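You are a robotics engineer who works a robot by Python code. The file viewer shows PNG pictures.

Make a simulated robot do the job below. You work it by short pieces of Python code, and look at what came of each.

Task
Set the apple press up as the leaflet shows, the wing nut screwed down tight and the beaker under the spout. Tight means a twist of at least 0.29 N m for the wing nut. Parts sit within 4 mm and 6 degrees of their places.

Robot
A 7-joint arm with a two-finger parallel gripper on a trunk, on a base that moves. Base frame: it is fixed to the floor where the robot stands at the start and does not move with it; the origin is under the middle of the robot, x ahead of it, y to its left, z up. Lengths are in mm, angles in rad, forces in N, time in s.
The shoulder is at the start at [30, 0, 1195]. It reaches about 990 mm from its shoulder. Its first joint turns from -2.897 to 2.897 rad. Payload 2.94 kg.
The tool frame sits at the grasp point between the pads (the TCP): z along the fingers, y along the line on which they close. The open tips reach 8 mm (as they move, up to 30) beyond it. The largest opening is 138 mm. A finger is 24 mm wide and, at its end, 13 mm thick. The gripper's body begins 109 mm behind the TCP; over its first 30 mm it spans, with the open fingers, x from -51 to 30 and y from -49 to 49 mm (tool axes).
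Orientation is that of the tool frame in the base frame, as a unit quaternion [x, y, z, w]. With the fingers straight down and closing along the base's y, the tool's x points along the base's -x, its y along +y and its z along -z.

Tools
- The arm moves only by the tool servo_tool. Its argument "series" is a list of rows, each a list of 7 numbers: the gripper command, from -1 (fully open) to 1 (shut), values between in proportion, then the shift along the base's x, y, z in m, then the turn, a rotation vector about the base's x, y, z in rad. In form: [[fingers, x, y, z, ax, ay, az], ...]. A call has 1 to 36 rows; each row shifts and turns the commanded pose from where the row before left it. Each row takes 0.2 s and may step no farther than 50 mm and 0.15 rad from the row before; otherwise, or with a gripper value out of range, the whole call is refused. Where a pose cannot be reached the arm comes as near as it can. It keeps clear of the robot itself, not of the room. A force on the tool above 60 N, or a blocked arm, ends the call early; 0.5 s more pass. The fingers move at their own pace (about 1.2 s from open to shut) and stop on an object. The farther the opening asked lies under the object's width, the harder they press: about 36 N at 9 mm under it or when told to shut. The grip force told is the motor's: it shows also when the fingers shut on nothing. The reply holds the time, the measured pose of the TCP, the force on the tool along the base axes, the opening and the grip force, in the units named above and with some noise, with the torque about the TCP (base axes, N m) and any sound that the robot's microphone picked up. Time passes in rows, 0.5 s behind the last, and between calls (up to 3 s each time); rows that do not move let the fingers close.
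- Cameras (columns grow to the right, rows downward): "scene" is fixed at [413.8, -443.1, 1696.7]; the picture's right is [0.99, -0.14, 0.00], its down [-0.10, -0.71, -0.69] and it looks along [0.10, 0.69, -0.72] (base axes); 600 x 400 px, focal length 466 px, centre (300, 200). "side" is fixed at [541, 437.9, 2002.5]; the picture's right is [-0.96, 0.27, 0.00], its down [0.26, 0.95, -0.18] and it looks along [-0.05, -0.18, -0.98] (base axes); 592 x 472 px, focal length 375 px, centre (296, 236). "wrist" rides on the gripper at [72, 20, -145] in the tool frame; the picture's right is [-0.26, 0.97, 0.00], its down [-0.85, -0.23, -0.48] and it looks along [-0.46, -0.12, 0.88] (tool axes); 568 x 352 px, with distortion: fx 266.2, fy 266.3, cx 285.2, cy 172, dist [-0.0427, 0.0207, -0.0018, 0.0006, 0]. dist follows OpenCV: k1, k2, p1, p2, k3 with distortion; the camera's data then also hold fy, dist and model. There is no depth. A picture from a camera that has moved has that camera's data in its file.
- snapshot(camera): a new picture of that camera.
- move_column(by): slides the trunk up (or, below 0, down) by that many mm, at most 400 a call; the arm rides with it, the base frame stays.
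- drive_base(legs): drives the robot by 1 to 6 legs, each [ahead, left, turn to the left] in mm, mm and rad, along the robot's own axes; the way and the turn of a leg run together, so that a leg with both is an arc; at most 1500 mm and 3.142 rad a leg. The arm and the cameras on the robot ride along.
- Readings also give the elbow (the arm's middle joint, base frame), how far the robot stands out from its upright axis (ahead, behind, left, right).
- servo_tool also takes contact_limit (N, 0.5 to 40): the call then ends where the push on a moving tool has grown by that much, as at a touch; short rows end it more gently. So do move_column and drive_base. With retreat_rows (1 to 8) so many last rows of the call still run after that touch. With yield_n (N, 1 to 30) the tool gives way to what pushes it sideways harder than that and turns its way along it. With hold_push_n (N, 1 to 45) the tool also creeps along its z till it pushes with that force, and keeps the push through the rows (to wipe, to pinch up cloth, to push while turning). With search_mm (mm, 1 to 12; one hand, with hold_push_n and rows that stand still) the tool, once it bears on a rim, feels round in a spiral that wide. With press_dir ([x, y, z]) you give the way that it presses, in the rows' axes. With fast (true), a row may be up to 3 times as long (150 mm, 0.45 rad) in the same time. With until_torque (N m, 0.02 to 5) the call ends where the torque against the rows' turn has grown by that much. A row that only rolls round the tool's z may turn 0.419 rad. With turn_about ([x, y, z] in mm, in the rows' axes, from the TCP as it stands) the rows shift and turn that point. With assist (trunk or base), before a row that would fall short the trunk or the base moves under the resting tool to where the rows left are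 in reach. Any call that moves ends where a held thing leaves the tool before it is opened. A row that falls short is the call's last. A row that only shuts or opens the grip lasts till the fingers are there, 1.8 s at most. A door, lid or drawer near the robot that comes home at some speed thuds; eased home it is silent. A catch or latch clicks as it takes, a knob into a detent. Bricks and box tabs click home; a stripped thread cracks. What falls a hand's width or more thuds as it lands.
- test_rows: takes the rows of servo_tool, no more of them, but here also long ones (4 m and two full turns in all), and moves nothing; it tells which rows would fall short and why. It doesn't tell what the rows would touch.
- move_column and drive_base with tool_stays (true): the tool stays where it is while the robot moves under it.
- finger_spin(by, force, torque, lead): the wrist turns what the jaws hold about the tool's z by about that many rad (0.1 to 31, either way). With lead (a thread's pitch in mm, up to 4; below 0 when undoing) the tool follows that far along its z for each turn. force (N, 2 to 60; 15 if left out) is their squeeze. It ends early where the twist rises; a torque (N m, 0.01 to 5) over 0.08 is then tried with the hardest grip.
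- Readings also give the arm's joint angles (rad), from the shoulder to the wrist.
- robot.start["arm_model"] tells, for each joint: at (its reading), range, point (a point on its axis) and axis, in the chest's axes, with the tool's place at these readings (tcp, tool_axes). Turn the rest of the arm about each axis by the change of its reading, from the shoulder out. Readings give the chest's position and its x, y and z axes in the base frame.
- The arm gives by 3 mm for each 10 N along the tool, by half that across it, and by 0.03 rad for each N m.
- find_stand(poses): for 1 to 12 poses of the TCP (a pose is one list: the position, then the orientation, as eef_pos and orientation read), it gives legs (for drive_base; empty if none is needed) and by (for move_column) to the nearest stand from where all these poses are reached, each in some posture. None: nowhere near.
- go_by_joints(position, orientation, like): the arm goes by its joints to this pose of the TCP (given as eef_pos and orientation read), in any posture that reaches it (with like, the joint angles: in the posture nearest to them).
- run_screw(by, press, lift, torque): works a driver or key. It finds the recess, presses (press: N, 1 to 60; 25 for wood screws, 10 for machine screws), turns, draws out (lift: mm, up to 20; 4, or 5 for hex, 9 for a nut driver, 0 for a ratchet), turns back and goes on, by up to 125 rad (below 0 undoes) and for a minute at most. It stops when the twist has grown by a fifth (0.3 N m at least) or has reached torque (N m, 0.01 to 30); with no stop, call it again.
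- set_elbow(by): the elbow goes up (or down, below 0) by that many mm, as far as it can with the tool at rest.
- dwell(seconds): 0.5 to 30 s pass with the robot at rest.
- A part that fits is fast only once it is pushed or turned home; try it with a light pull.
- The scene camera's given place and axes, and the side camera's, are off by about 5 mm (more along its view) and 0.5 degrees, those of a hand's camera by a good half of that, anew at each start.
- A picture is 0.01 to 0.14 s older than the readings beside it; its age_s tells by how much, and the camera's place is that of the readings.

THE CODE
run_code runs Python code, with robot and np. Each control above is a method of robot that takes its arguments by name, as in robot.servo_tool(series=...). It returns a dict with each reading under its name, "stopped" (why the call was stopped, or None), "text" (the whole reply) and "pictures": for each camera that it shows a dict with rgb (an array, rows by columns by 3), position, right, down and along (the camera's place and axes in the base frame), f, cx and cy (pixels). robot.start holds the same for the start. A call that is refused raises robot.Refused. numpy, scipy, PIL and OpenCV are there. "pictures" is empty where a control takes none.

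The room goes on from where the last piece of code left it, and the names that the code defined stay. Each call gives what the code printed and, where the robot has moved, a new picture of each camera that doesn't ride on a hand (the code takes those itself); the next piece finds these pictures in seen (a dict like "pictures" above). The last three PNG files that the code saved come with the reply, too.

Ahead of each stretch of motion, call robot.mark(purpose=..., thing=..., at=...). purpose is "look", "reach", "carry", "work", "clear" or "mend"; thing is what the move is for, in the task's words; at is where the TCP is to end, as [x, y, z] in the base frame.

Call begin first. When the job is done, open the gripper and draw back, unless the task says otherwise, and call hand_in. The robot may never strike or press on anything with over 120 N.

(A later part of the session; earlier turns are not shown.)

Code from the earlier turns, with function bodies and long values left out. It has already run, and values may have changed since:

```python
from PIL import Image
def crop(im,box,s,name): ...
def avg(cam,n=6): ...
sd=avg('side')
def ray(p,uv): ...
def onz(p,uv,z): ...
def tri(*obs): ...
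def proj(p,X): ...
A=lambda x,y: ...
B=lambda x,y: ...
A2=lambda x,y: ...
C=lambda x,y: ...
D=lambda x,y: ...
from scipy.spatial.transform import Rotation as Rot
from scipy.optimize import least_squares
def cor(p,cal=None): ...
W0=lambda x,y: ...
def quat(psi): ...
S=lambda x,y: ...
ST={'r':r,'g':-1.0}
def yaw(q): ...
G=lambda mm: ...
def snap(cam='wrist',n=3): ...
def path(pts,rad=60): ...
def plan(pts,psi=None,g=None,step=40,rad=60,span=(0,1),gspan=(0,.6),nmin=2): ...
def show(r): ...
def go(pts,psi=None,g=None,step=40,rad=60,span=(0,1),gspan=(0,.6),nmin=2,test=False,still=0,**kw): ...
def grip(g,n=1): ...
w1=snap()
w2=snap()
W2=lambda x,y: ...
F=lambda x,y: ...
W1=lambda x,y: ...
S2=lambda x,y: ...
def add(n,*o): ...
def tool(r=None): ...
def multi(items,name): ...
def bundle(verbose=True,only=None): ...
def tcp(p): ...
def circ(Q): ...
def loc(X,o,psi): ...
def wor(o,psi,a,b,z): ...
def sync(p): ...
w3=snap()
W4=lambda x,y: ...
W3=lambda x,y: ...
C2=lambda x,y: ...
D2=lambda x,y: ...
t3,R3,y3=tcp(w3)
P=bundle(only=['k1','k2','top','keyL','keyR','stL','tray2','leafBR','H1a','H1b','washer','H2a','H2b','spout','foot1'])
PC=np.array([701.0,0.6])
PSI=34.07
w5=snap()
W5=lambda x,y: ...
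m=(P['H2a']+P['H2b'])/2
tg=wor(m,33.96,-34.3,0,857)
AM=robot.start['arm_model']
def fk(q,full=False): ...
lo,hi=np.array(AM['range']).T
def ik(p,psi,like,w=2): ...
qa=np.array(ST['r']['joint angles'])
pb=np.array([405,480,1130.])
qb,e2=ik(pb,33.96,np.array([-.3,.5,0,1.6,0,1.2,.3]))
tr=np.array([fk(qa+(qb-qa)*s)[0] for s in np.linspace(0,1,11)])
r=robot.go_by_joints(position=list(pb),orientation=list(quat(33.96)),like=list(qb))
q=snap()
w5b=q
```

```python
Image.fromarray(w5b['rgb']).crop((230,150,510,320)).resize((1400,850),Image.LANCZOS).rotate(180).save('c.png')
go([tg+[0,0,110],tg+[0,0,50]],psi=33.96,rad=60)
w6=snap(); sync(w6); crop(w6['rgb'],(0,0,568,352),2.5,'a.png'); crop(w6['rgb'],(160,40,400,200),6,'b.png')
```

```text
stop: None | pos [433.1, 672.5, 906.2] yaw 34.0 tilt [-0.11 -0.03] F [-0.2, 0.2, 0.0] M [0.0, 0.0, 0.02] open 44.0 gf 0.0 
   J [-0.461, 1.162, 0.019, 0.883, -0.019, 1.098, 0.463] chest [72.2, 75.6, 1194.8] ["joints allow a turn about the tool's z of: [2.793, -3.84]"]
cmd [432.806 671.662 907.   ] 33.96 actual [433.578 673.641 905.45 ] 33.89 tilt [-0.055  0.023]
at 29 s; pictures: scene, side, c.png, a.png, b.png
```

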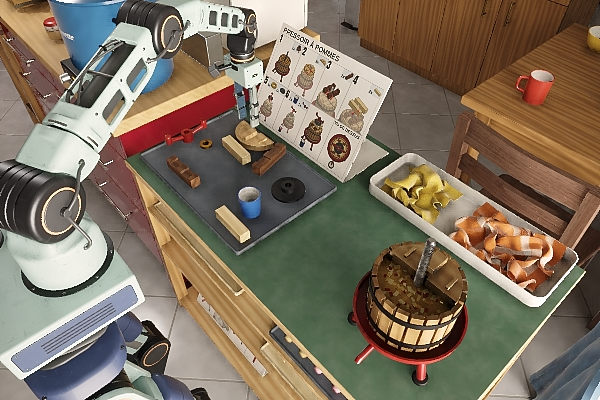

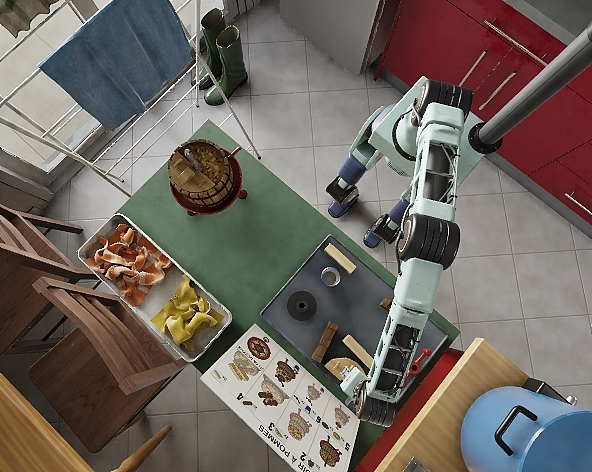

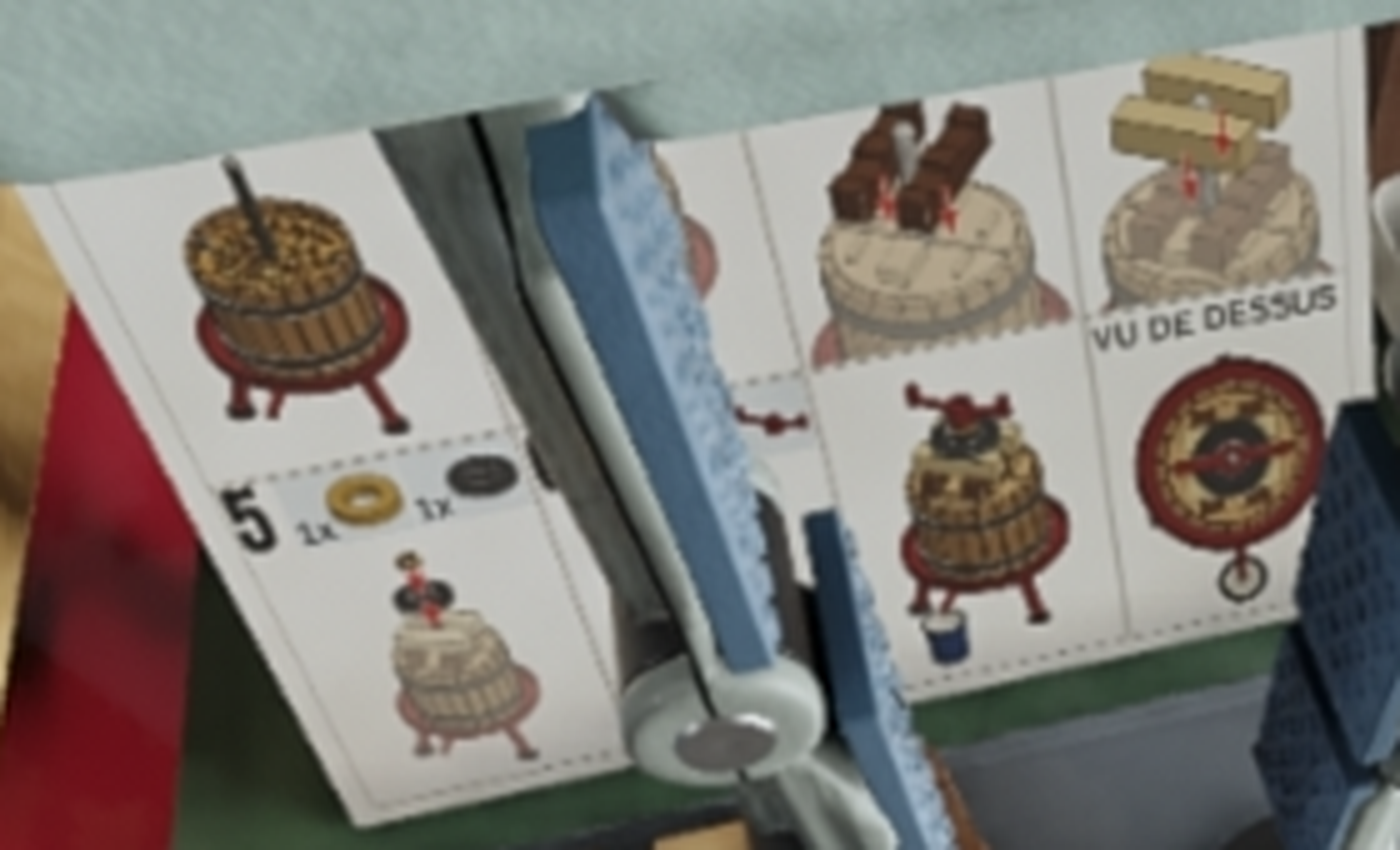

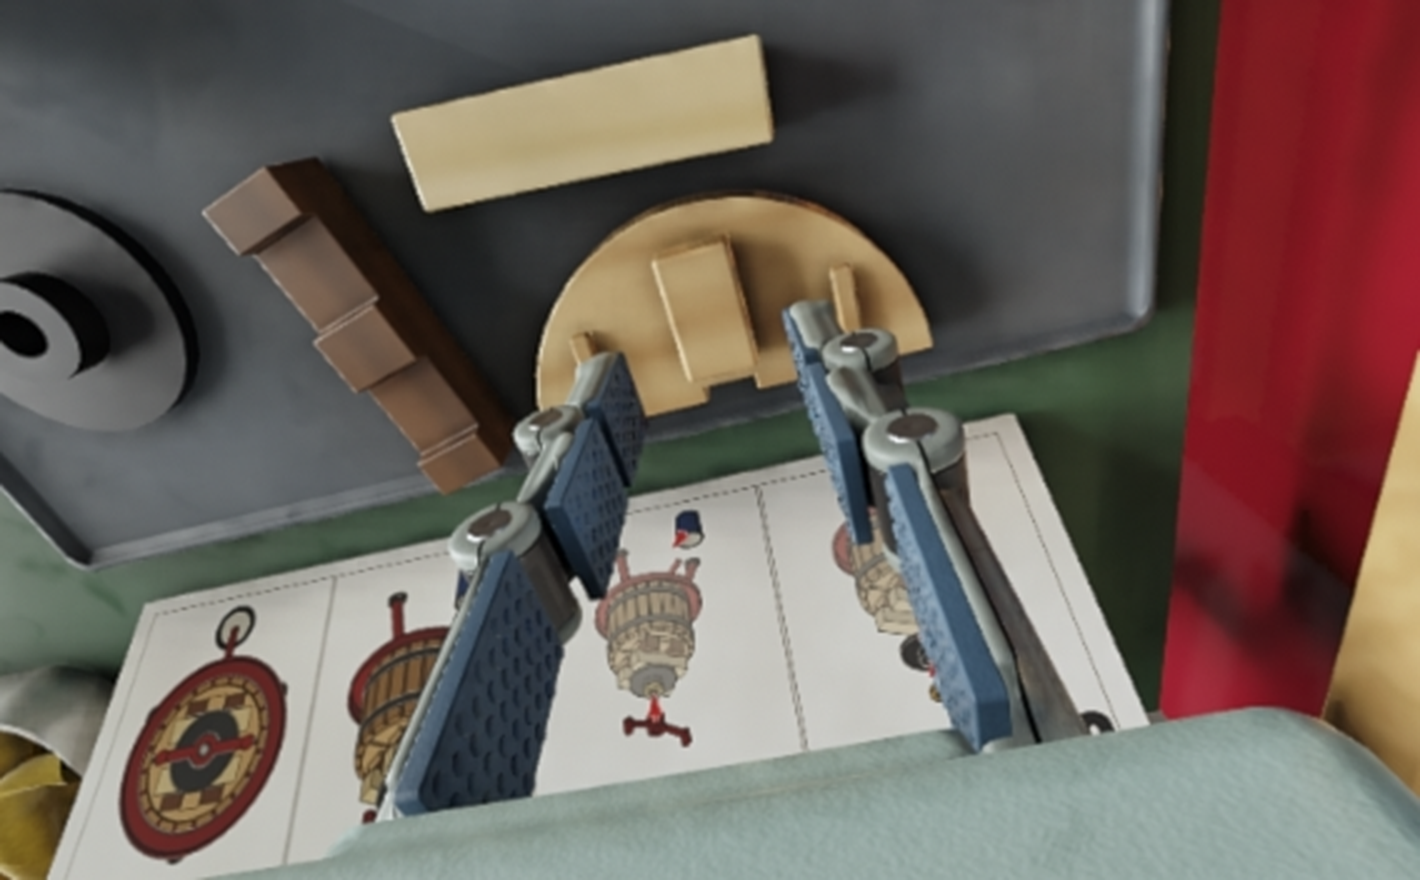

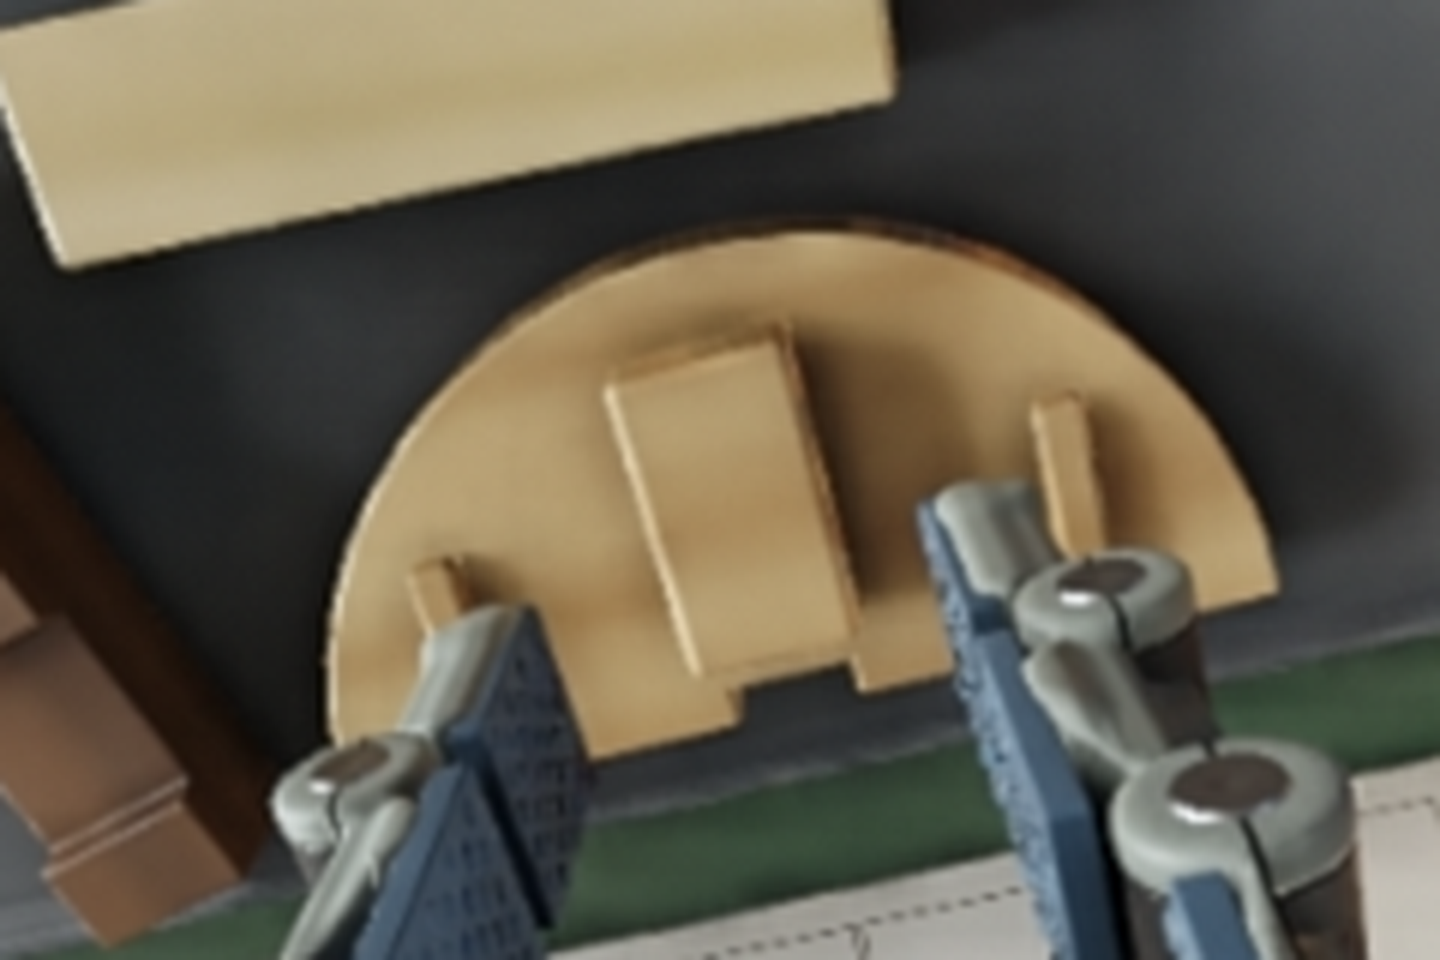

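```python
W6=lambda x,y:(160+x/6,40+y/6)
add('H2a',(w6,W6(1281,591))); add('leafBR',(w6,F(145,604)))
add('nut',(w5b,F(1161,72))); add('washer',(w5b,F(1045,141))); add('beaker',(w5b,F(550,172))); add('H2a',(w5b,F(1063,351)))
add('leafBL',(w6,F(1012,414)),(w5b,F(1097,386)),(w2,F(1217,548)),(w3,F(1341,666)),(w1,W1(1200,736)))
add('L2a',(w6,F(391,117)),(w5b,F(829,243))); add('L2b',(w6,F(759,35)),(w5b,F(1004,214)),(w3,F(1194,462)),(w2,F(1067,359)))
add('L2c',(w6,F(774,139)),(w5b,F(1005,258)),(w3,F(1192,533)),(w2,F(1070,416))); add('L2d',(w6,F(426,212)),(w5b,F(839,288)),(w2,F(810,484)))
add('D2a',(w6,F(203,213)),(w3,F(640,630)),(w2,F(652,497)),(w5b,F(734,282))); add('D2b',(w6,F(266,167)),(w3,F(707,596)),(w2,F(702,470)))
add('D2d',(w6,F(445,494)),(w2,F(795,661)))
add('L1a',(w3,F(146,146)),(w2,F(315,120)),(w5b,F(583,4))); add('L1b',(w3,F(221,259)),(w2,F(358,203)),(w5b,F(594,59))); add('L1c',(w2,F(118,299)),(w5b,F(419,105))); add('L1d',(w2,F(63,230)),(w5b,F(401,54)))
P=bundle()
wc=cor(w6)
arc=[(330,720),(335,600),(385,465),(470,355),(620,268),(800,230),(940,248),(1080,315),(1180,410),(1250,515),(1281,591)]
for z in (823,824.4,826):
    c,e=circ([onz(wc,W6(*a),z) for a in arc]); print(z,c,e)
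    d=onz(wc,W6(1281,591),z)-onz(wc,W6(597,761),z); print(np.degrees(np.arctan2(d[1],d[0]))-90, np.mean([onz(wc,W6(*a),z+12.8) for a in [(604,386),(772,340),(850,640),(695,677)]],0))
```

```text
{'scene': array([ 0.722, -4.285,  1.657, -0.224,  0.388, -0.173]), 'side': array([ 0.499,  0.435, 12.604, -0.138,  0.157, -0.252]), 'wrist': array([ 0.179,  0.125,  4.019,  0.163, -0.008, -0.104])} wrist sd [0.204 0.503 1.192 0.04  0.046 0.047] fing [11.529 69.15   7.629 25.167 28.638] [ 0.2 -0.4  0.2 -0.3 -0.6  0.1 -1.1  0.2  0.3  0.   1.1  0.4 -0.7 -0.3 -0.   0.3  0.8]
tray1 [371.2 249.7 810.4] [0.8 0.8 1.5] [0.5, 0.4, 0.6, 0.7]
tray2 [651.6 433.1 808.2] [0.9 1.  1.9] [1.4, 0.5, 0.4, 0.7, 1.2]
tray3 [110.8 645.7 809.9] [0.9 1.4 2.5] [0.3, 0.6, 0.3, 0.6]
tray4 [387.7 828.1 815.5] [0.9 1.7 2.1] [0.8, 0.6, 0.8, 0.7]
plate [517.7 441.9 830.7] [1.1 1.1 2. ] [0.2, 0.5, 0.3, 0.4]
washer [301.  667.8 814.2] [0.5 1.1 1.9] [0.3, 0.2, 0.6, 0.4, 0.6, 1.0]
nut [247.5 702.9 836.3] [0.6 1.1 1.8] [0.1, 0.1, 0.4, 0.3, 0.5, 0.6]
beaker [412.8 382.7 869.4] [0.8 0.6 1.6] [0.8, 0.6, 0.1, 0.5, 0.6, 0.9]
H1a [290.7 564.4 825.5] [0.6 0.8 2.2] [0.3, 0.2, 0.1, 0.2]
H1b [358.8 433.8 825.2] [0.8 0.6 1.8] [0.2, 0.2, 0.6, 0.3, 0.3]
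H2a [420.1 752.3 824.2] [0.7 0.9 1.6] [0.8, 0.6, 0.7, 0.2, 0.9, 0.5, 0.9]
H2b [502.1 629.5 826.2] [1.1 1.  1.9] [0.2, 0.4, 0.2, 0.3]
top [ 700.7    0.4 1106.5] [0.7 0.4 1.8] [0.5, 0.1, 0.5, 0.6]
spout [579.  -81.6 877.7] [1.1 1.  2.3] [0.4, 0.2, 1.2]
foot1 [610.9  44.8 803.1] [1.2 1.  2.3] [0.4, 0.2, 0.7]
leafBR [673.8 456.7 803.2] [0.8 0.7 1.4] [0.4, 0.5, 0.8, 0.7, 0.5, 0.1]
h1 [343.2 495.2 838.6] [0.8 0.6 2.1] [0.1, 0.3, 0.1]
h2 [332.8 515.6 837.2] [0.8 0.7 2.2] [0.2, 0.4, 0.2]
h3 [370.7 535.3 838.2] [1.  0.8 2.2] [0.3, 0.4, 0.1]
h4 [381.4 515.1 838.7] [1.  0.7 2.1] [0.3, 0.8, 0.0]
k1 [665.7  22.4 986.7] [0.5 0.5 2.1] [0.3, 0.2, 0.3, 0.3]
k2 [659.4  38.  987.4] [0.5 0.5 2.2] [0.2, 0.5, 0.2, 0.6]
keyL [661.6  58.8 996.8] [0.5 0.7 2.3] [0.8, 1.3, 0.8, 0.8]
keyR [739.5 -56.6 998.3] [0.8 0.5 2. ] [0.6, 0.3, 0.6, 1.2]
stL [655.7  67.1 998.3] [0.5 0.7 2.1] [0.5, 0.1, 0.4, 0.6]
leafBL [442.1 808.3 802. ] [0.9 1.4 1.8] [0.2, 1.7, 0.6, 1.1, 0.1]
L2a [405.9 561.2 826.9] [0.8 0.8 2.4] [0.7, 1.5]
L2b [351.1 659.1 833.4] [0.5 0.5 1.5] [0.0, 1.7, 0.9, 1.2]
L2c [374.7 672.9 833.3] [0.6 0.6 1.5] [0.1, 1.2, 0.5, 0.4]
L2d [429.3 577.2 833.3] [0.8 0.5 1.8] [0.2, 0.8, 0.8]
D2a [451.1 510.2 833.6] [0.8 0.4 1.5] [1.2, 0.4, 0.4, 2.4]
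D2b [431.4 529.  833.8] [0.7 0.4 1.5] [0.1, 0.6, 0.9]
D2d [532.2 598.6 836. ] [1.7 0.6 2.2] [0.5, 0.6]
L1a [324.6 375.4 837.2] [0.6 1.1 2. ] [0.5, 0.5, 0.3]
L1b [349.  387.6 835.1] [0.8 1.  2.1] [1.0, 0.9, 0.3]
L1c [406.4 293.5 832.4] [1.1 1.6 2.5] [0.0, 0.1]
L1d [382.5 280.4 833.8] [0.9 1.6 2.4] [0.0, 0.0]
823 [465.206 692.972  73.83 ] 1.1489127671821961
34.28089606109421 [432.412 670.559 835.8  ]
824.4 [464.578 692.706  73.369] 1.1417392483141668
34.2808960610942 [431.964 670.425 837.2  ]
826 [463.861 692.402  72.842] 1.1335409423037106
34.28089606109421 [431.451 670.272 838.8  ]
at 29 s; pictures: none, as the robot has not moved
```

```python
tg=np.array([433.4,671.4,857.5])
robot.mark(purpose='reach',thing='second half board',at=list(tg))
go([tg+[0,0,22],tg],psi=34.3,step=16,rad=15)
grip(1)
w7=snap(); sync(w7); crop(w7['rgb'],(160,50,400,210),6,'b.png')
if 21<ST['r']['opening']<28:
    robot.mark(purpose='carry',thing='second half board',at=list(wor(PC,PSI,-38,0,1036)))
    go([ST['p']+[0,0,110],wor(PC,PSI,-58,210,1095),wor(PC,PSI,-50,0,1075)],psi=PSI,rad=[70,100],span=(.1,.8))
    w8=snap(); sync(w8); crop(w8['rgb'],(0,0,568,352),2.5,'a.png'); crop(w8['rgb'],(160,50,400,290),5,'c.png')
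```

```text
stop: None | pos [433.4, 670.0, 857.3] yaw 34.4 tilt [-0.11 -0.03] F [0.4, 1.0, 0.3] M [0.03, -0.01, 0.01] open 44.0 gf 0.0 
   J [-0.459, 1.239, 0.019, 0.871, -0.021, 1.035, 0.452] chest [72.3, 75.7, 1194.8] ["joints allow a turn about the tool's z of: [2.793, -3.84]"]
stop: None | pos [433.2, 670.1, 857.3] yaw 34.6 tilt [0. 0.] F [-0.9, 0.4, -0.4] M [0.04, 0.0, -0.02] open 25.4 gf 35.7 
   J [-0.459, 1.239, 0.021, 0.871, -0.021, 1.033, 0.452] chest [72.2, 75.7, 1194.8] ['mean force: [-0.47, 0.01, -0.01]', "joints allow a turn about the tool's z of: [2.793, -3.84]"]
cmd [433.4 671.4 857.5] 34.3 actual [432.81  670.473 857.94 ] 34.38 tilt [-0.116 -0.046]
stop: None | pos [660.2, -27.2, 1075.3] yaw 34.1 tilt [-0.18  0.19] F [0.1, -1.0, -2.4] M [0.02, -0.02, 0.01] open 25.4 gf 35.8 
   J [0.679, 0.649, -0.171, 1.36, 0.117, 1.145, -0.881] chest [72.4, 75.6, 1194.8] ["joints allow a turn about the tool's z of: [4.363, -2.793]"]
cmd [ 659.582  -27.41  1075.   ] 34.07 actual [ 660.565  -27.496 1075.108] 33.89 tilt [-0.219  0.164]
at 36 s; pictures: scene, side, b.png, a.png, c.png
```

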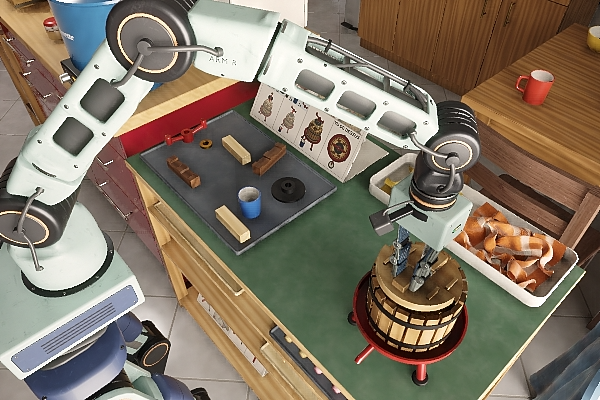

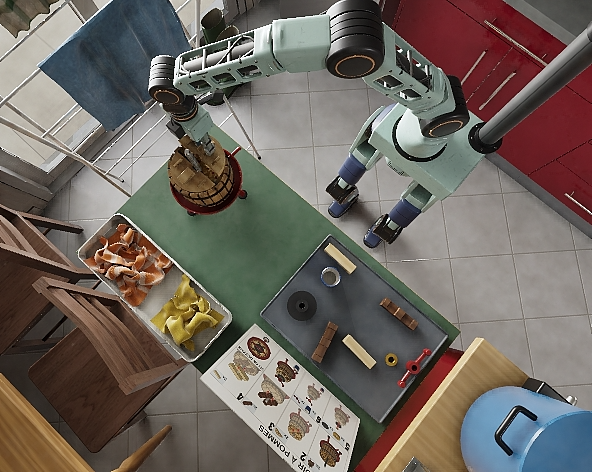

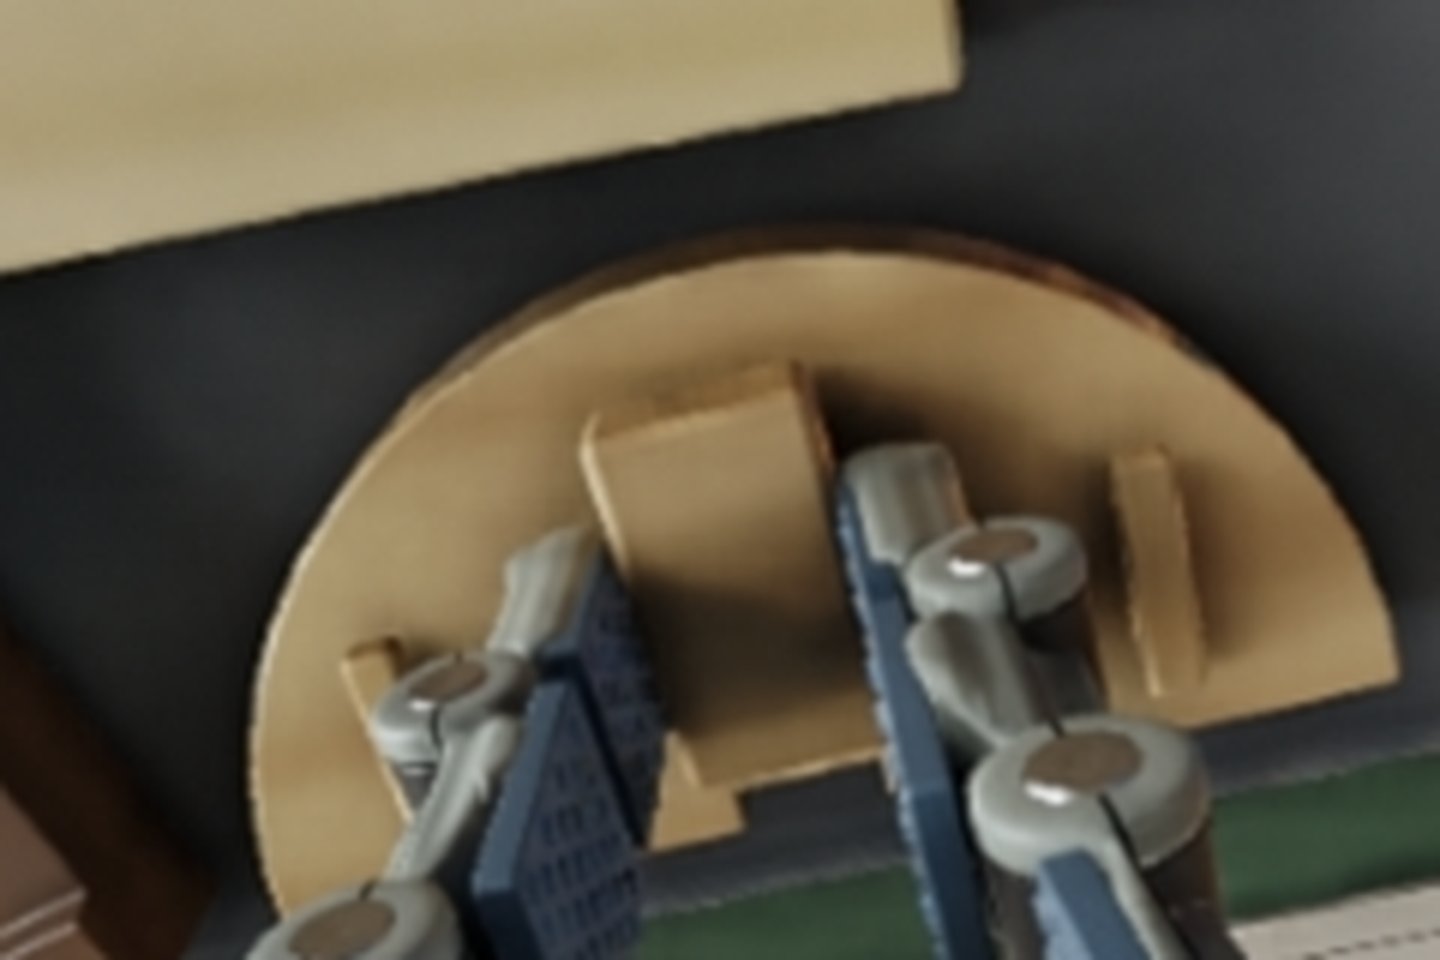

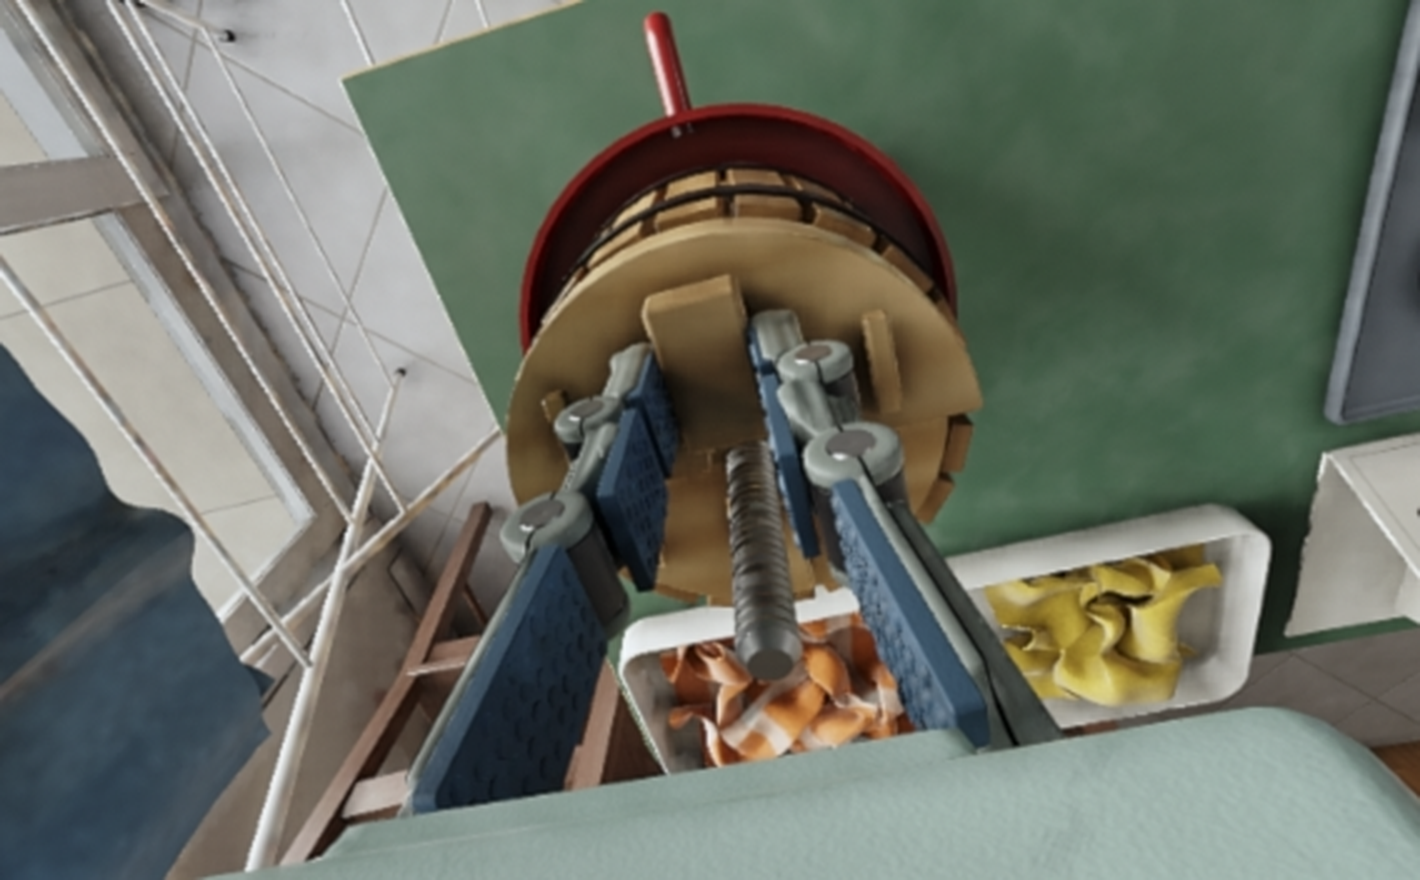

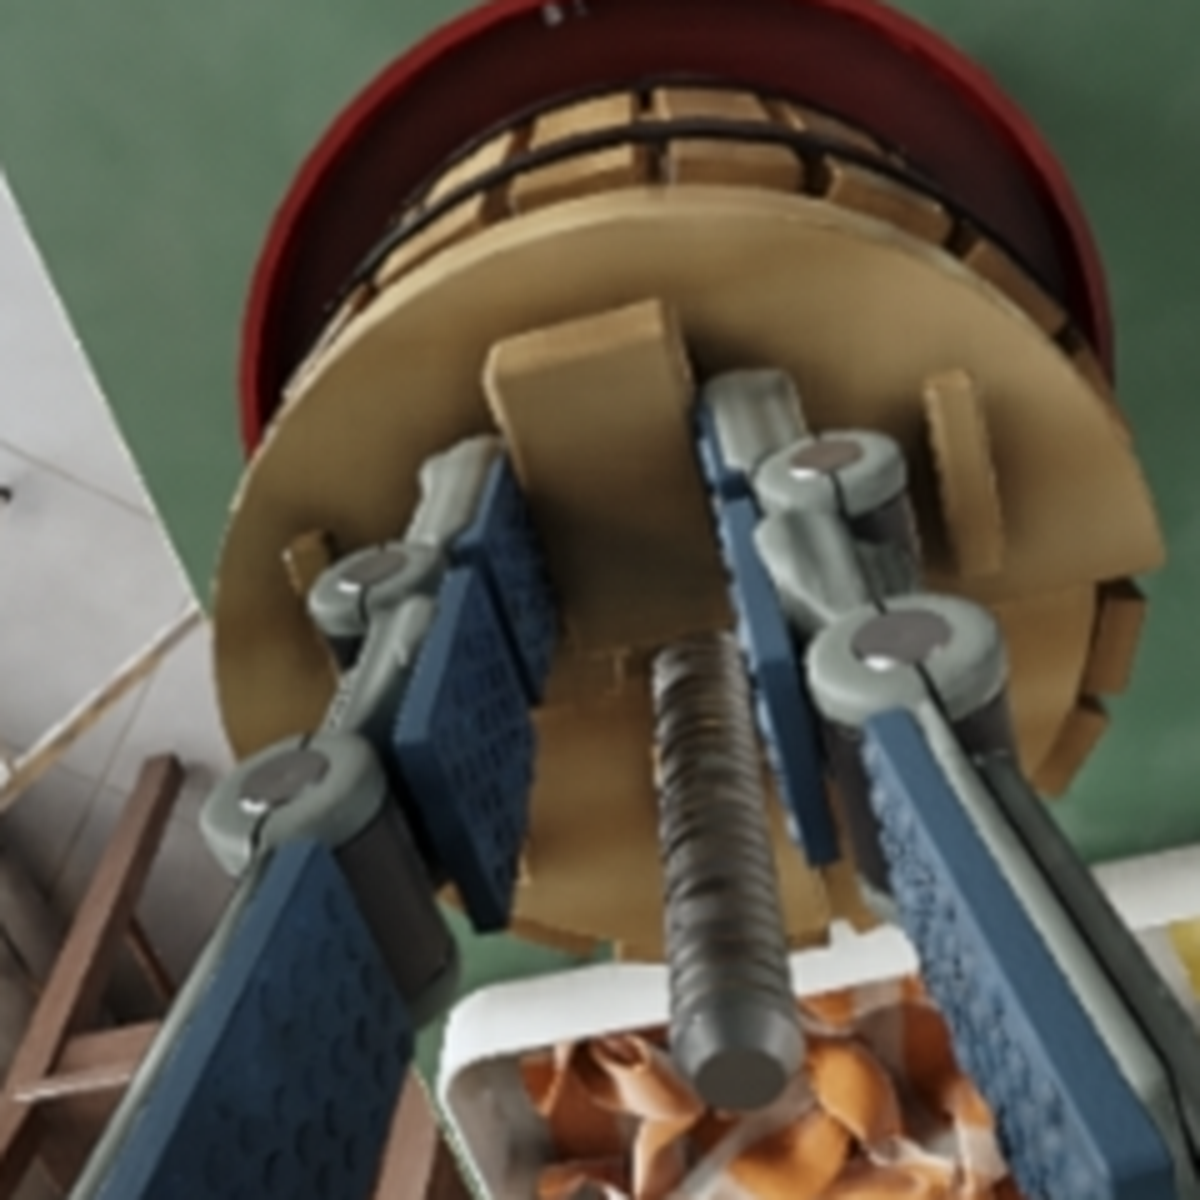

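```python
W7=lambda x,y:(160+x/6,50+y/6); W8=lambda x,y:(160+x/5,50+y/5)
add('top',(w8,W8(741,1080))); add('tray2',(w8,F(1327,422))); add('leafBR',(w8,F(1326,455)))
P=bundle(only=['top','keyL','keyR','spout'])
t7,R7,y7=tcp(w7); wc=cor(w7)
arc=[(275,910),(248,770),(262,650),(330,505),(420,405),(560,310),(700,265),(870,250),(1020,272),(1150,328),(1280,430),(1360,555),(1399,678)]
for z in (823.5,824.4,825.3):
    c,e=circ([onz(wc,W7(*a),z) for a in arc]); print(z,loc(c,t7,y7),c[2],e)
    print([loc(onz(wc,W7(*a),z),t7,y7) for a in [(1399,678),(648,851),(745,831),(738,795),(1165,731)]])
print('H1 again',[loc(onz(cor(w3),W3(*a),824.6),t3,y3) for a in [(82,436),(1381,68),(622,337),(795,290)]])
print(onz(cor(w8),W8(741,1080),P['top'][2]), 'spout end',loc(onz(cor(w8),F(656,12),877),PC,PSI))
```

```text
{'scene': array([ 0.214, -5.454,  1.2  , -0.281,  0.418, -0.187]), 'side': array([ 0.743, -0.18 , 12.23 , -0.164,  0.137, -0.239]), 'wrist': array([ 0.176,  0.111,  4.189,  0.166, -0.006, -0.124])} wrist sd [0.203 0.502 1.187 0.04  0.046 0.045] fing [11.521 69.103  7.678 25.148 28.649] [ 0.1 -0.3  0.1 -0.3 -0.7  0.  -1.2  0.2  0.4  0.   1.1  0.4 -0.7 -0.3 -0.   0.3  0.8]
top [ 700.4    0.4 1107.9] [0.6 0.3 1.5] [0.4, 0.3, 0.5, 1.5, 0.9]
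spout [579.1 -81.6 877.8] [1.1 1.  2.3] [0.4, 0.2, 1.2]
keyL [661.7  58.6 997.3] [0.5 0.7 2.2] [0.8, 1.3, 0.8, 0.7]
keyR [739.5 -56.5 998.6] [0.8 0.5 1.9] [0.6, 0.4, 0.7, 1.4]
823.5 [38.093 -0.231] 74.10398309575164 0.3016531518273098
[array([34.492, 73.75 ]), array([ 34.599, -23.05 ]), array([ 34.903, -10.029]), array([29.459, -9.486]), array([34.352, 44.631])]
824.4 [37.541 -0.132] 73.72539808281303 0.30011205575323174
[array([33.959, 73.47 ]), array([ 34.065, -22.835]), array([34.367, -9.88 ]), array([28.951, -9.34 ]), array([33.819, 44.5  ])]
825.3 [36.989 -0.033] 73.3468130699904 0.2985709597234063
[array([33.425, 73.191]), array([ 33.531, -22.619]), array([33.832, -9.731]), array([28.444, -9.194]), array([33.286, 44.37 ])]
H1 again [array([-33.874, -73.554]), array([-35.271,  73.303]), array([-28.57 , -10.345]), array([-28.629,   9.393])]
[ 701.082    0.481 1107.866] spout end [-150.011    1.574]
at 36 s; pictures: none, as the robot has not moved
```

```python
def sync(p):
    t,R,y=tcp(p); t=(t+ST['r']['eef_pos'])/2; y=y+((yaw(ST['r']['orientation'])-y+180)%360-180)/2
    print('cmd',ST['p'],round(ST['psi'],2),'actual',t,round(y,2),'tilt',np.degrees(R[:2,2])); ST['p']=t; ST['psi']+=(y-ST['psi']+180)%360-180
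PC=np.array([700.8,0.6])
def place(tg,psi,h=19,under=4,cl=4):
    go([tg+[0,0,h]],psi=psi,step=12)
    q=snap(n=1); sync(q); err=ST['p']-tg; print('err',loc(ST['p'],tg,PSI))
    if np.hypot(*err[:2])<2.5:
        go([tg+[0,0,h-4],tg+[0,0,-under]],psi=psi,step=3,rad=1,contact_limit=cl)
    w=snap(); sync(w); print('end',loc(ST['p'],tg,PSI),ST['p'][2]-tg[2]); return w
tg=wor(PC,PSI,-37.7,0.1,1037)
robot.mark(purpose='carry',thing='second half board',at=list(tg))
w9=place(tg,PSI,h=22)
crop(w9['rgb'],(130,20,430,260),4.5,'a.png')
```

```text
stop: None | pos [669.0, -20.4, 1058.5] yaw 34.1 tilt [-0.14  0.08] F [0.1, 0.4, -1.6] M [-0.03, -0.03, -0.03] open 25.4 gf 35.7 
   J [0.668, 0.686, -0.166, 1.346, 0.12, 1.122, -0.866] chest [72.3, 75.6, 1194.8] ["joints allow a turn about the tool's z of: [4.363, -2.793]"]
cmd [ 669.515  -20.437 1059.   ] 34.07 actual [ 668.657  -20.308 1058.406] 34.01 tilt [-0.07   0.214]
err [-0.639  0.587]
stop: stopped in row 10: the force on the tool changed by as much as was asked; the commanded pose now lies on the row's line, as far along as the tool got | pos [669.8, -21.3, 1037.3] yaw 34.1 tilt [-0.07  0.22] F [-0.8, 0.9, -0.5] M [-0.03, -0.02, 0.0] open 25.4 gf 35.6 
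   J [0.67, 0.714, -0.162, 1.361, 0.122, 1.079, -0.867] chest [72.3, 75.7, 1194.8] ["joints allow a turn about the tool's z of: [4.363, -2.793]", "stopped in row 10: the force on the tool changed by as much as was asked; the commanded pose now lies on the row's line, as far along as the tool got"]
cmd [ 669.8  -21.3 1037.3] 34.08 actual [ 669.699  -20.8   1037.059] 34.02 tilt [-0.113  0.125]
end [-0.051 -0.404] 0.058910205743359256
at 40 s; pictures: scene, side, a.png
```

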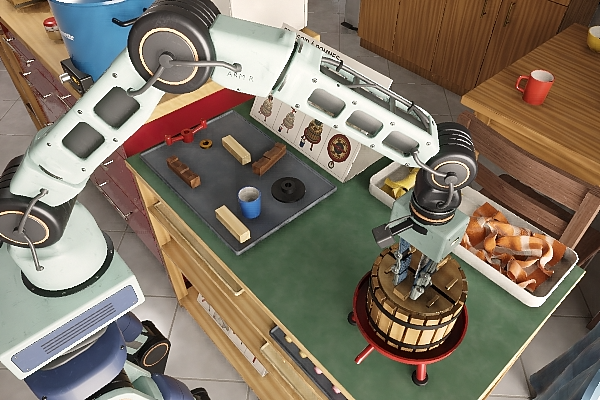

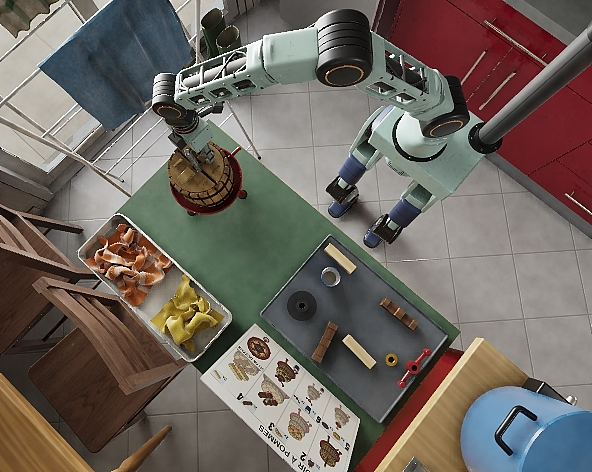

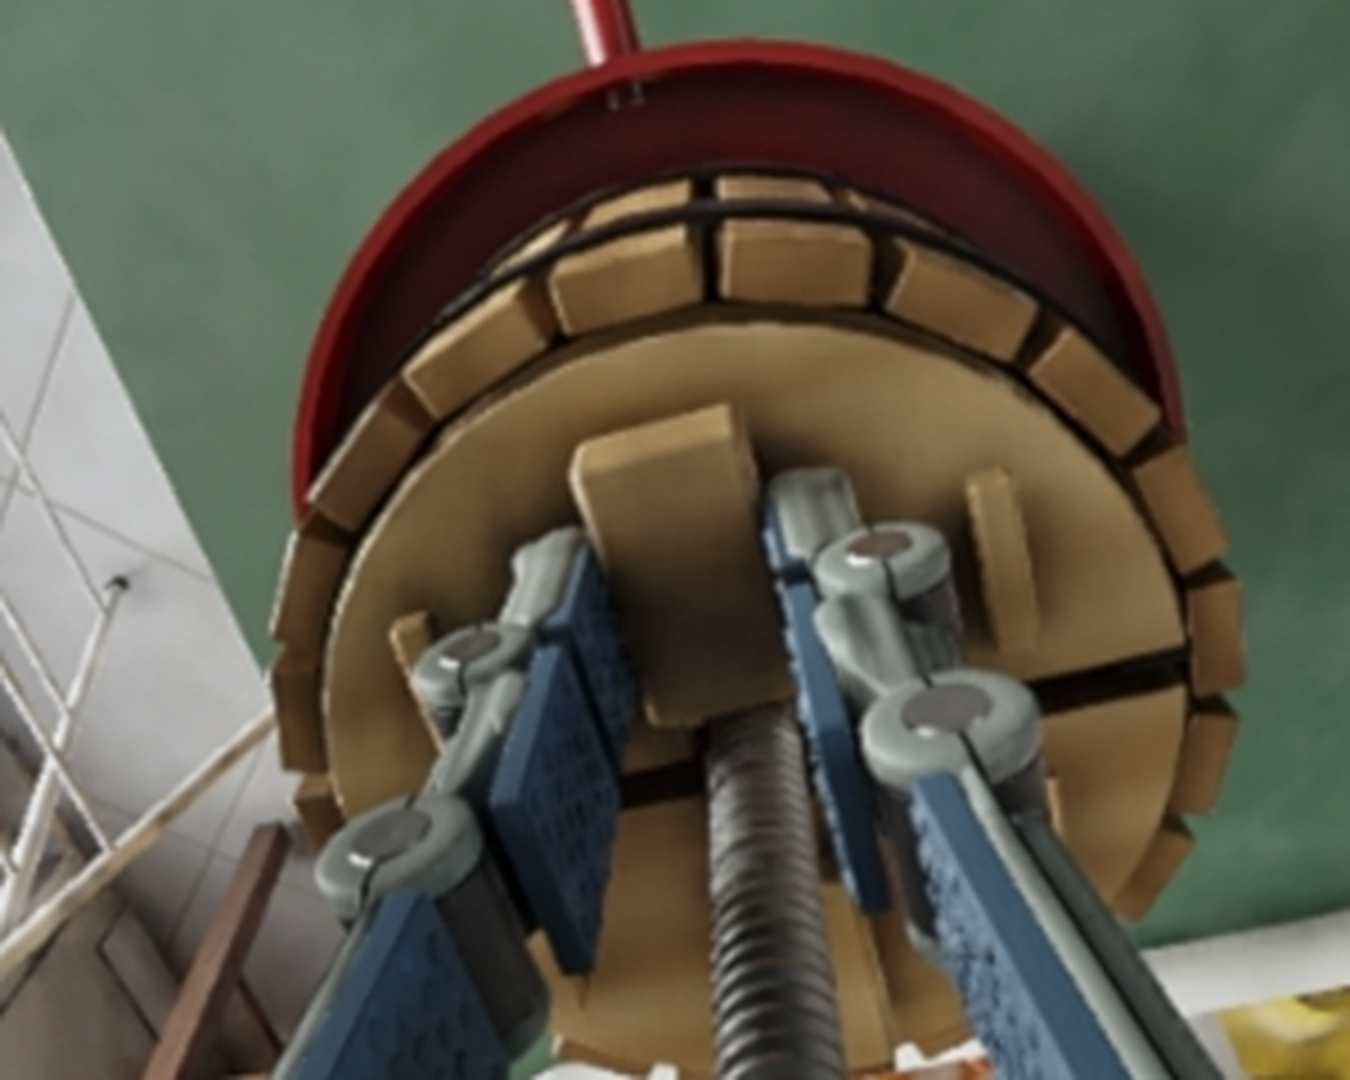

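```python
def rect(p,uvs,z):
    Q=np.array([onz(cor(p),uv,z) for uv in uvs]); c=Q.mean(0)
    d=(Q[1]-Q[0]+Q[2]-Q[3])/2; e=(Q[3]-Q[0]+Q[2]-Q[1])/2
    return c,np.degrees(np.arctan2(d[1],d[0])),np.linalg.norm(d),np.linalg.norm(e)
c,a,l,w=rect(sd,[B(787,405),B(980,563),B(948,603),B(750,443)],834); print(c,a,l,w)
robot.mark(purpose='clear',thing='second half board',at=list(ST['p']+[0,0,60]))
grip(G(44))
tg=np.array([c[0],c[1],830.])
robot.mark(purpose='reach',thing='first dark block',at=list(tg))
go([wor(PC,PSI,-44,0,1095),wor(PC,PSI,-75,200,1090),tg+[0,0,140],tg+[0,0,62]],psi=a-90,g=-1,gspan=(.3,.8),rad=[35,100,60])
w10=snap(); sync(w10); crop(w10['rgb'],(0,0,568,352),2.5,'a.png'); crop(w10['rgb'],(190,60,390,190),7,'b.png')
```

```text
[241.319 543.171 834.   ] 125.10772099418605 123.02422778021928 26.62148339110144
stop: None | pos [669.8, -21.3, 1037.2] yaw 34.1 tilt [-0.07  0.22] F [0.3, -0.3, 0.1] M [0.0, 0.0, 0.03] open 44.2 gf 0.0 
   J [0.67, 0.714, -0.162, 1.361, 0.122, 1.079, -0.867] chest [72.3, 75.7, 1194.8] ['mean force: [0.13, -0.01, 0.37]', "joints allow a turn about the tool's z of: [4.363, -2.793]"]
stop: None | pos [240.9, 542.8, 891.1] yaw 35.3 tilt [-0.22 -0.07] F [1.1, 0.2, 0.1] M [0.05, -0.02, -0.04] open 137.6 gf 0.1 
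   J [-0.588, 0.721, 0.12, 1.874, -0.143, 0.557, 0.763] chest [72.2, 75.6, 1194.8] ["joints allow a turn about the tool's z of: [3.142, -4.538]"]
cmd [241.319 543.171 892.   ] 35.11 actual [241.36  542.822 891.21 ] 35.26 tilt [-0.281 -0.078]
at 45 s; pictures: scene, side, a.png, b.png
```

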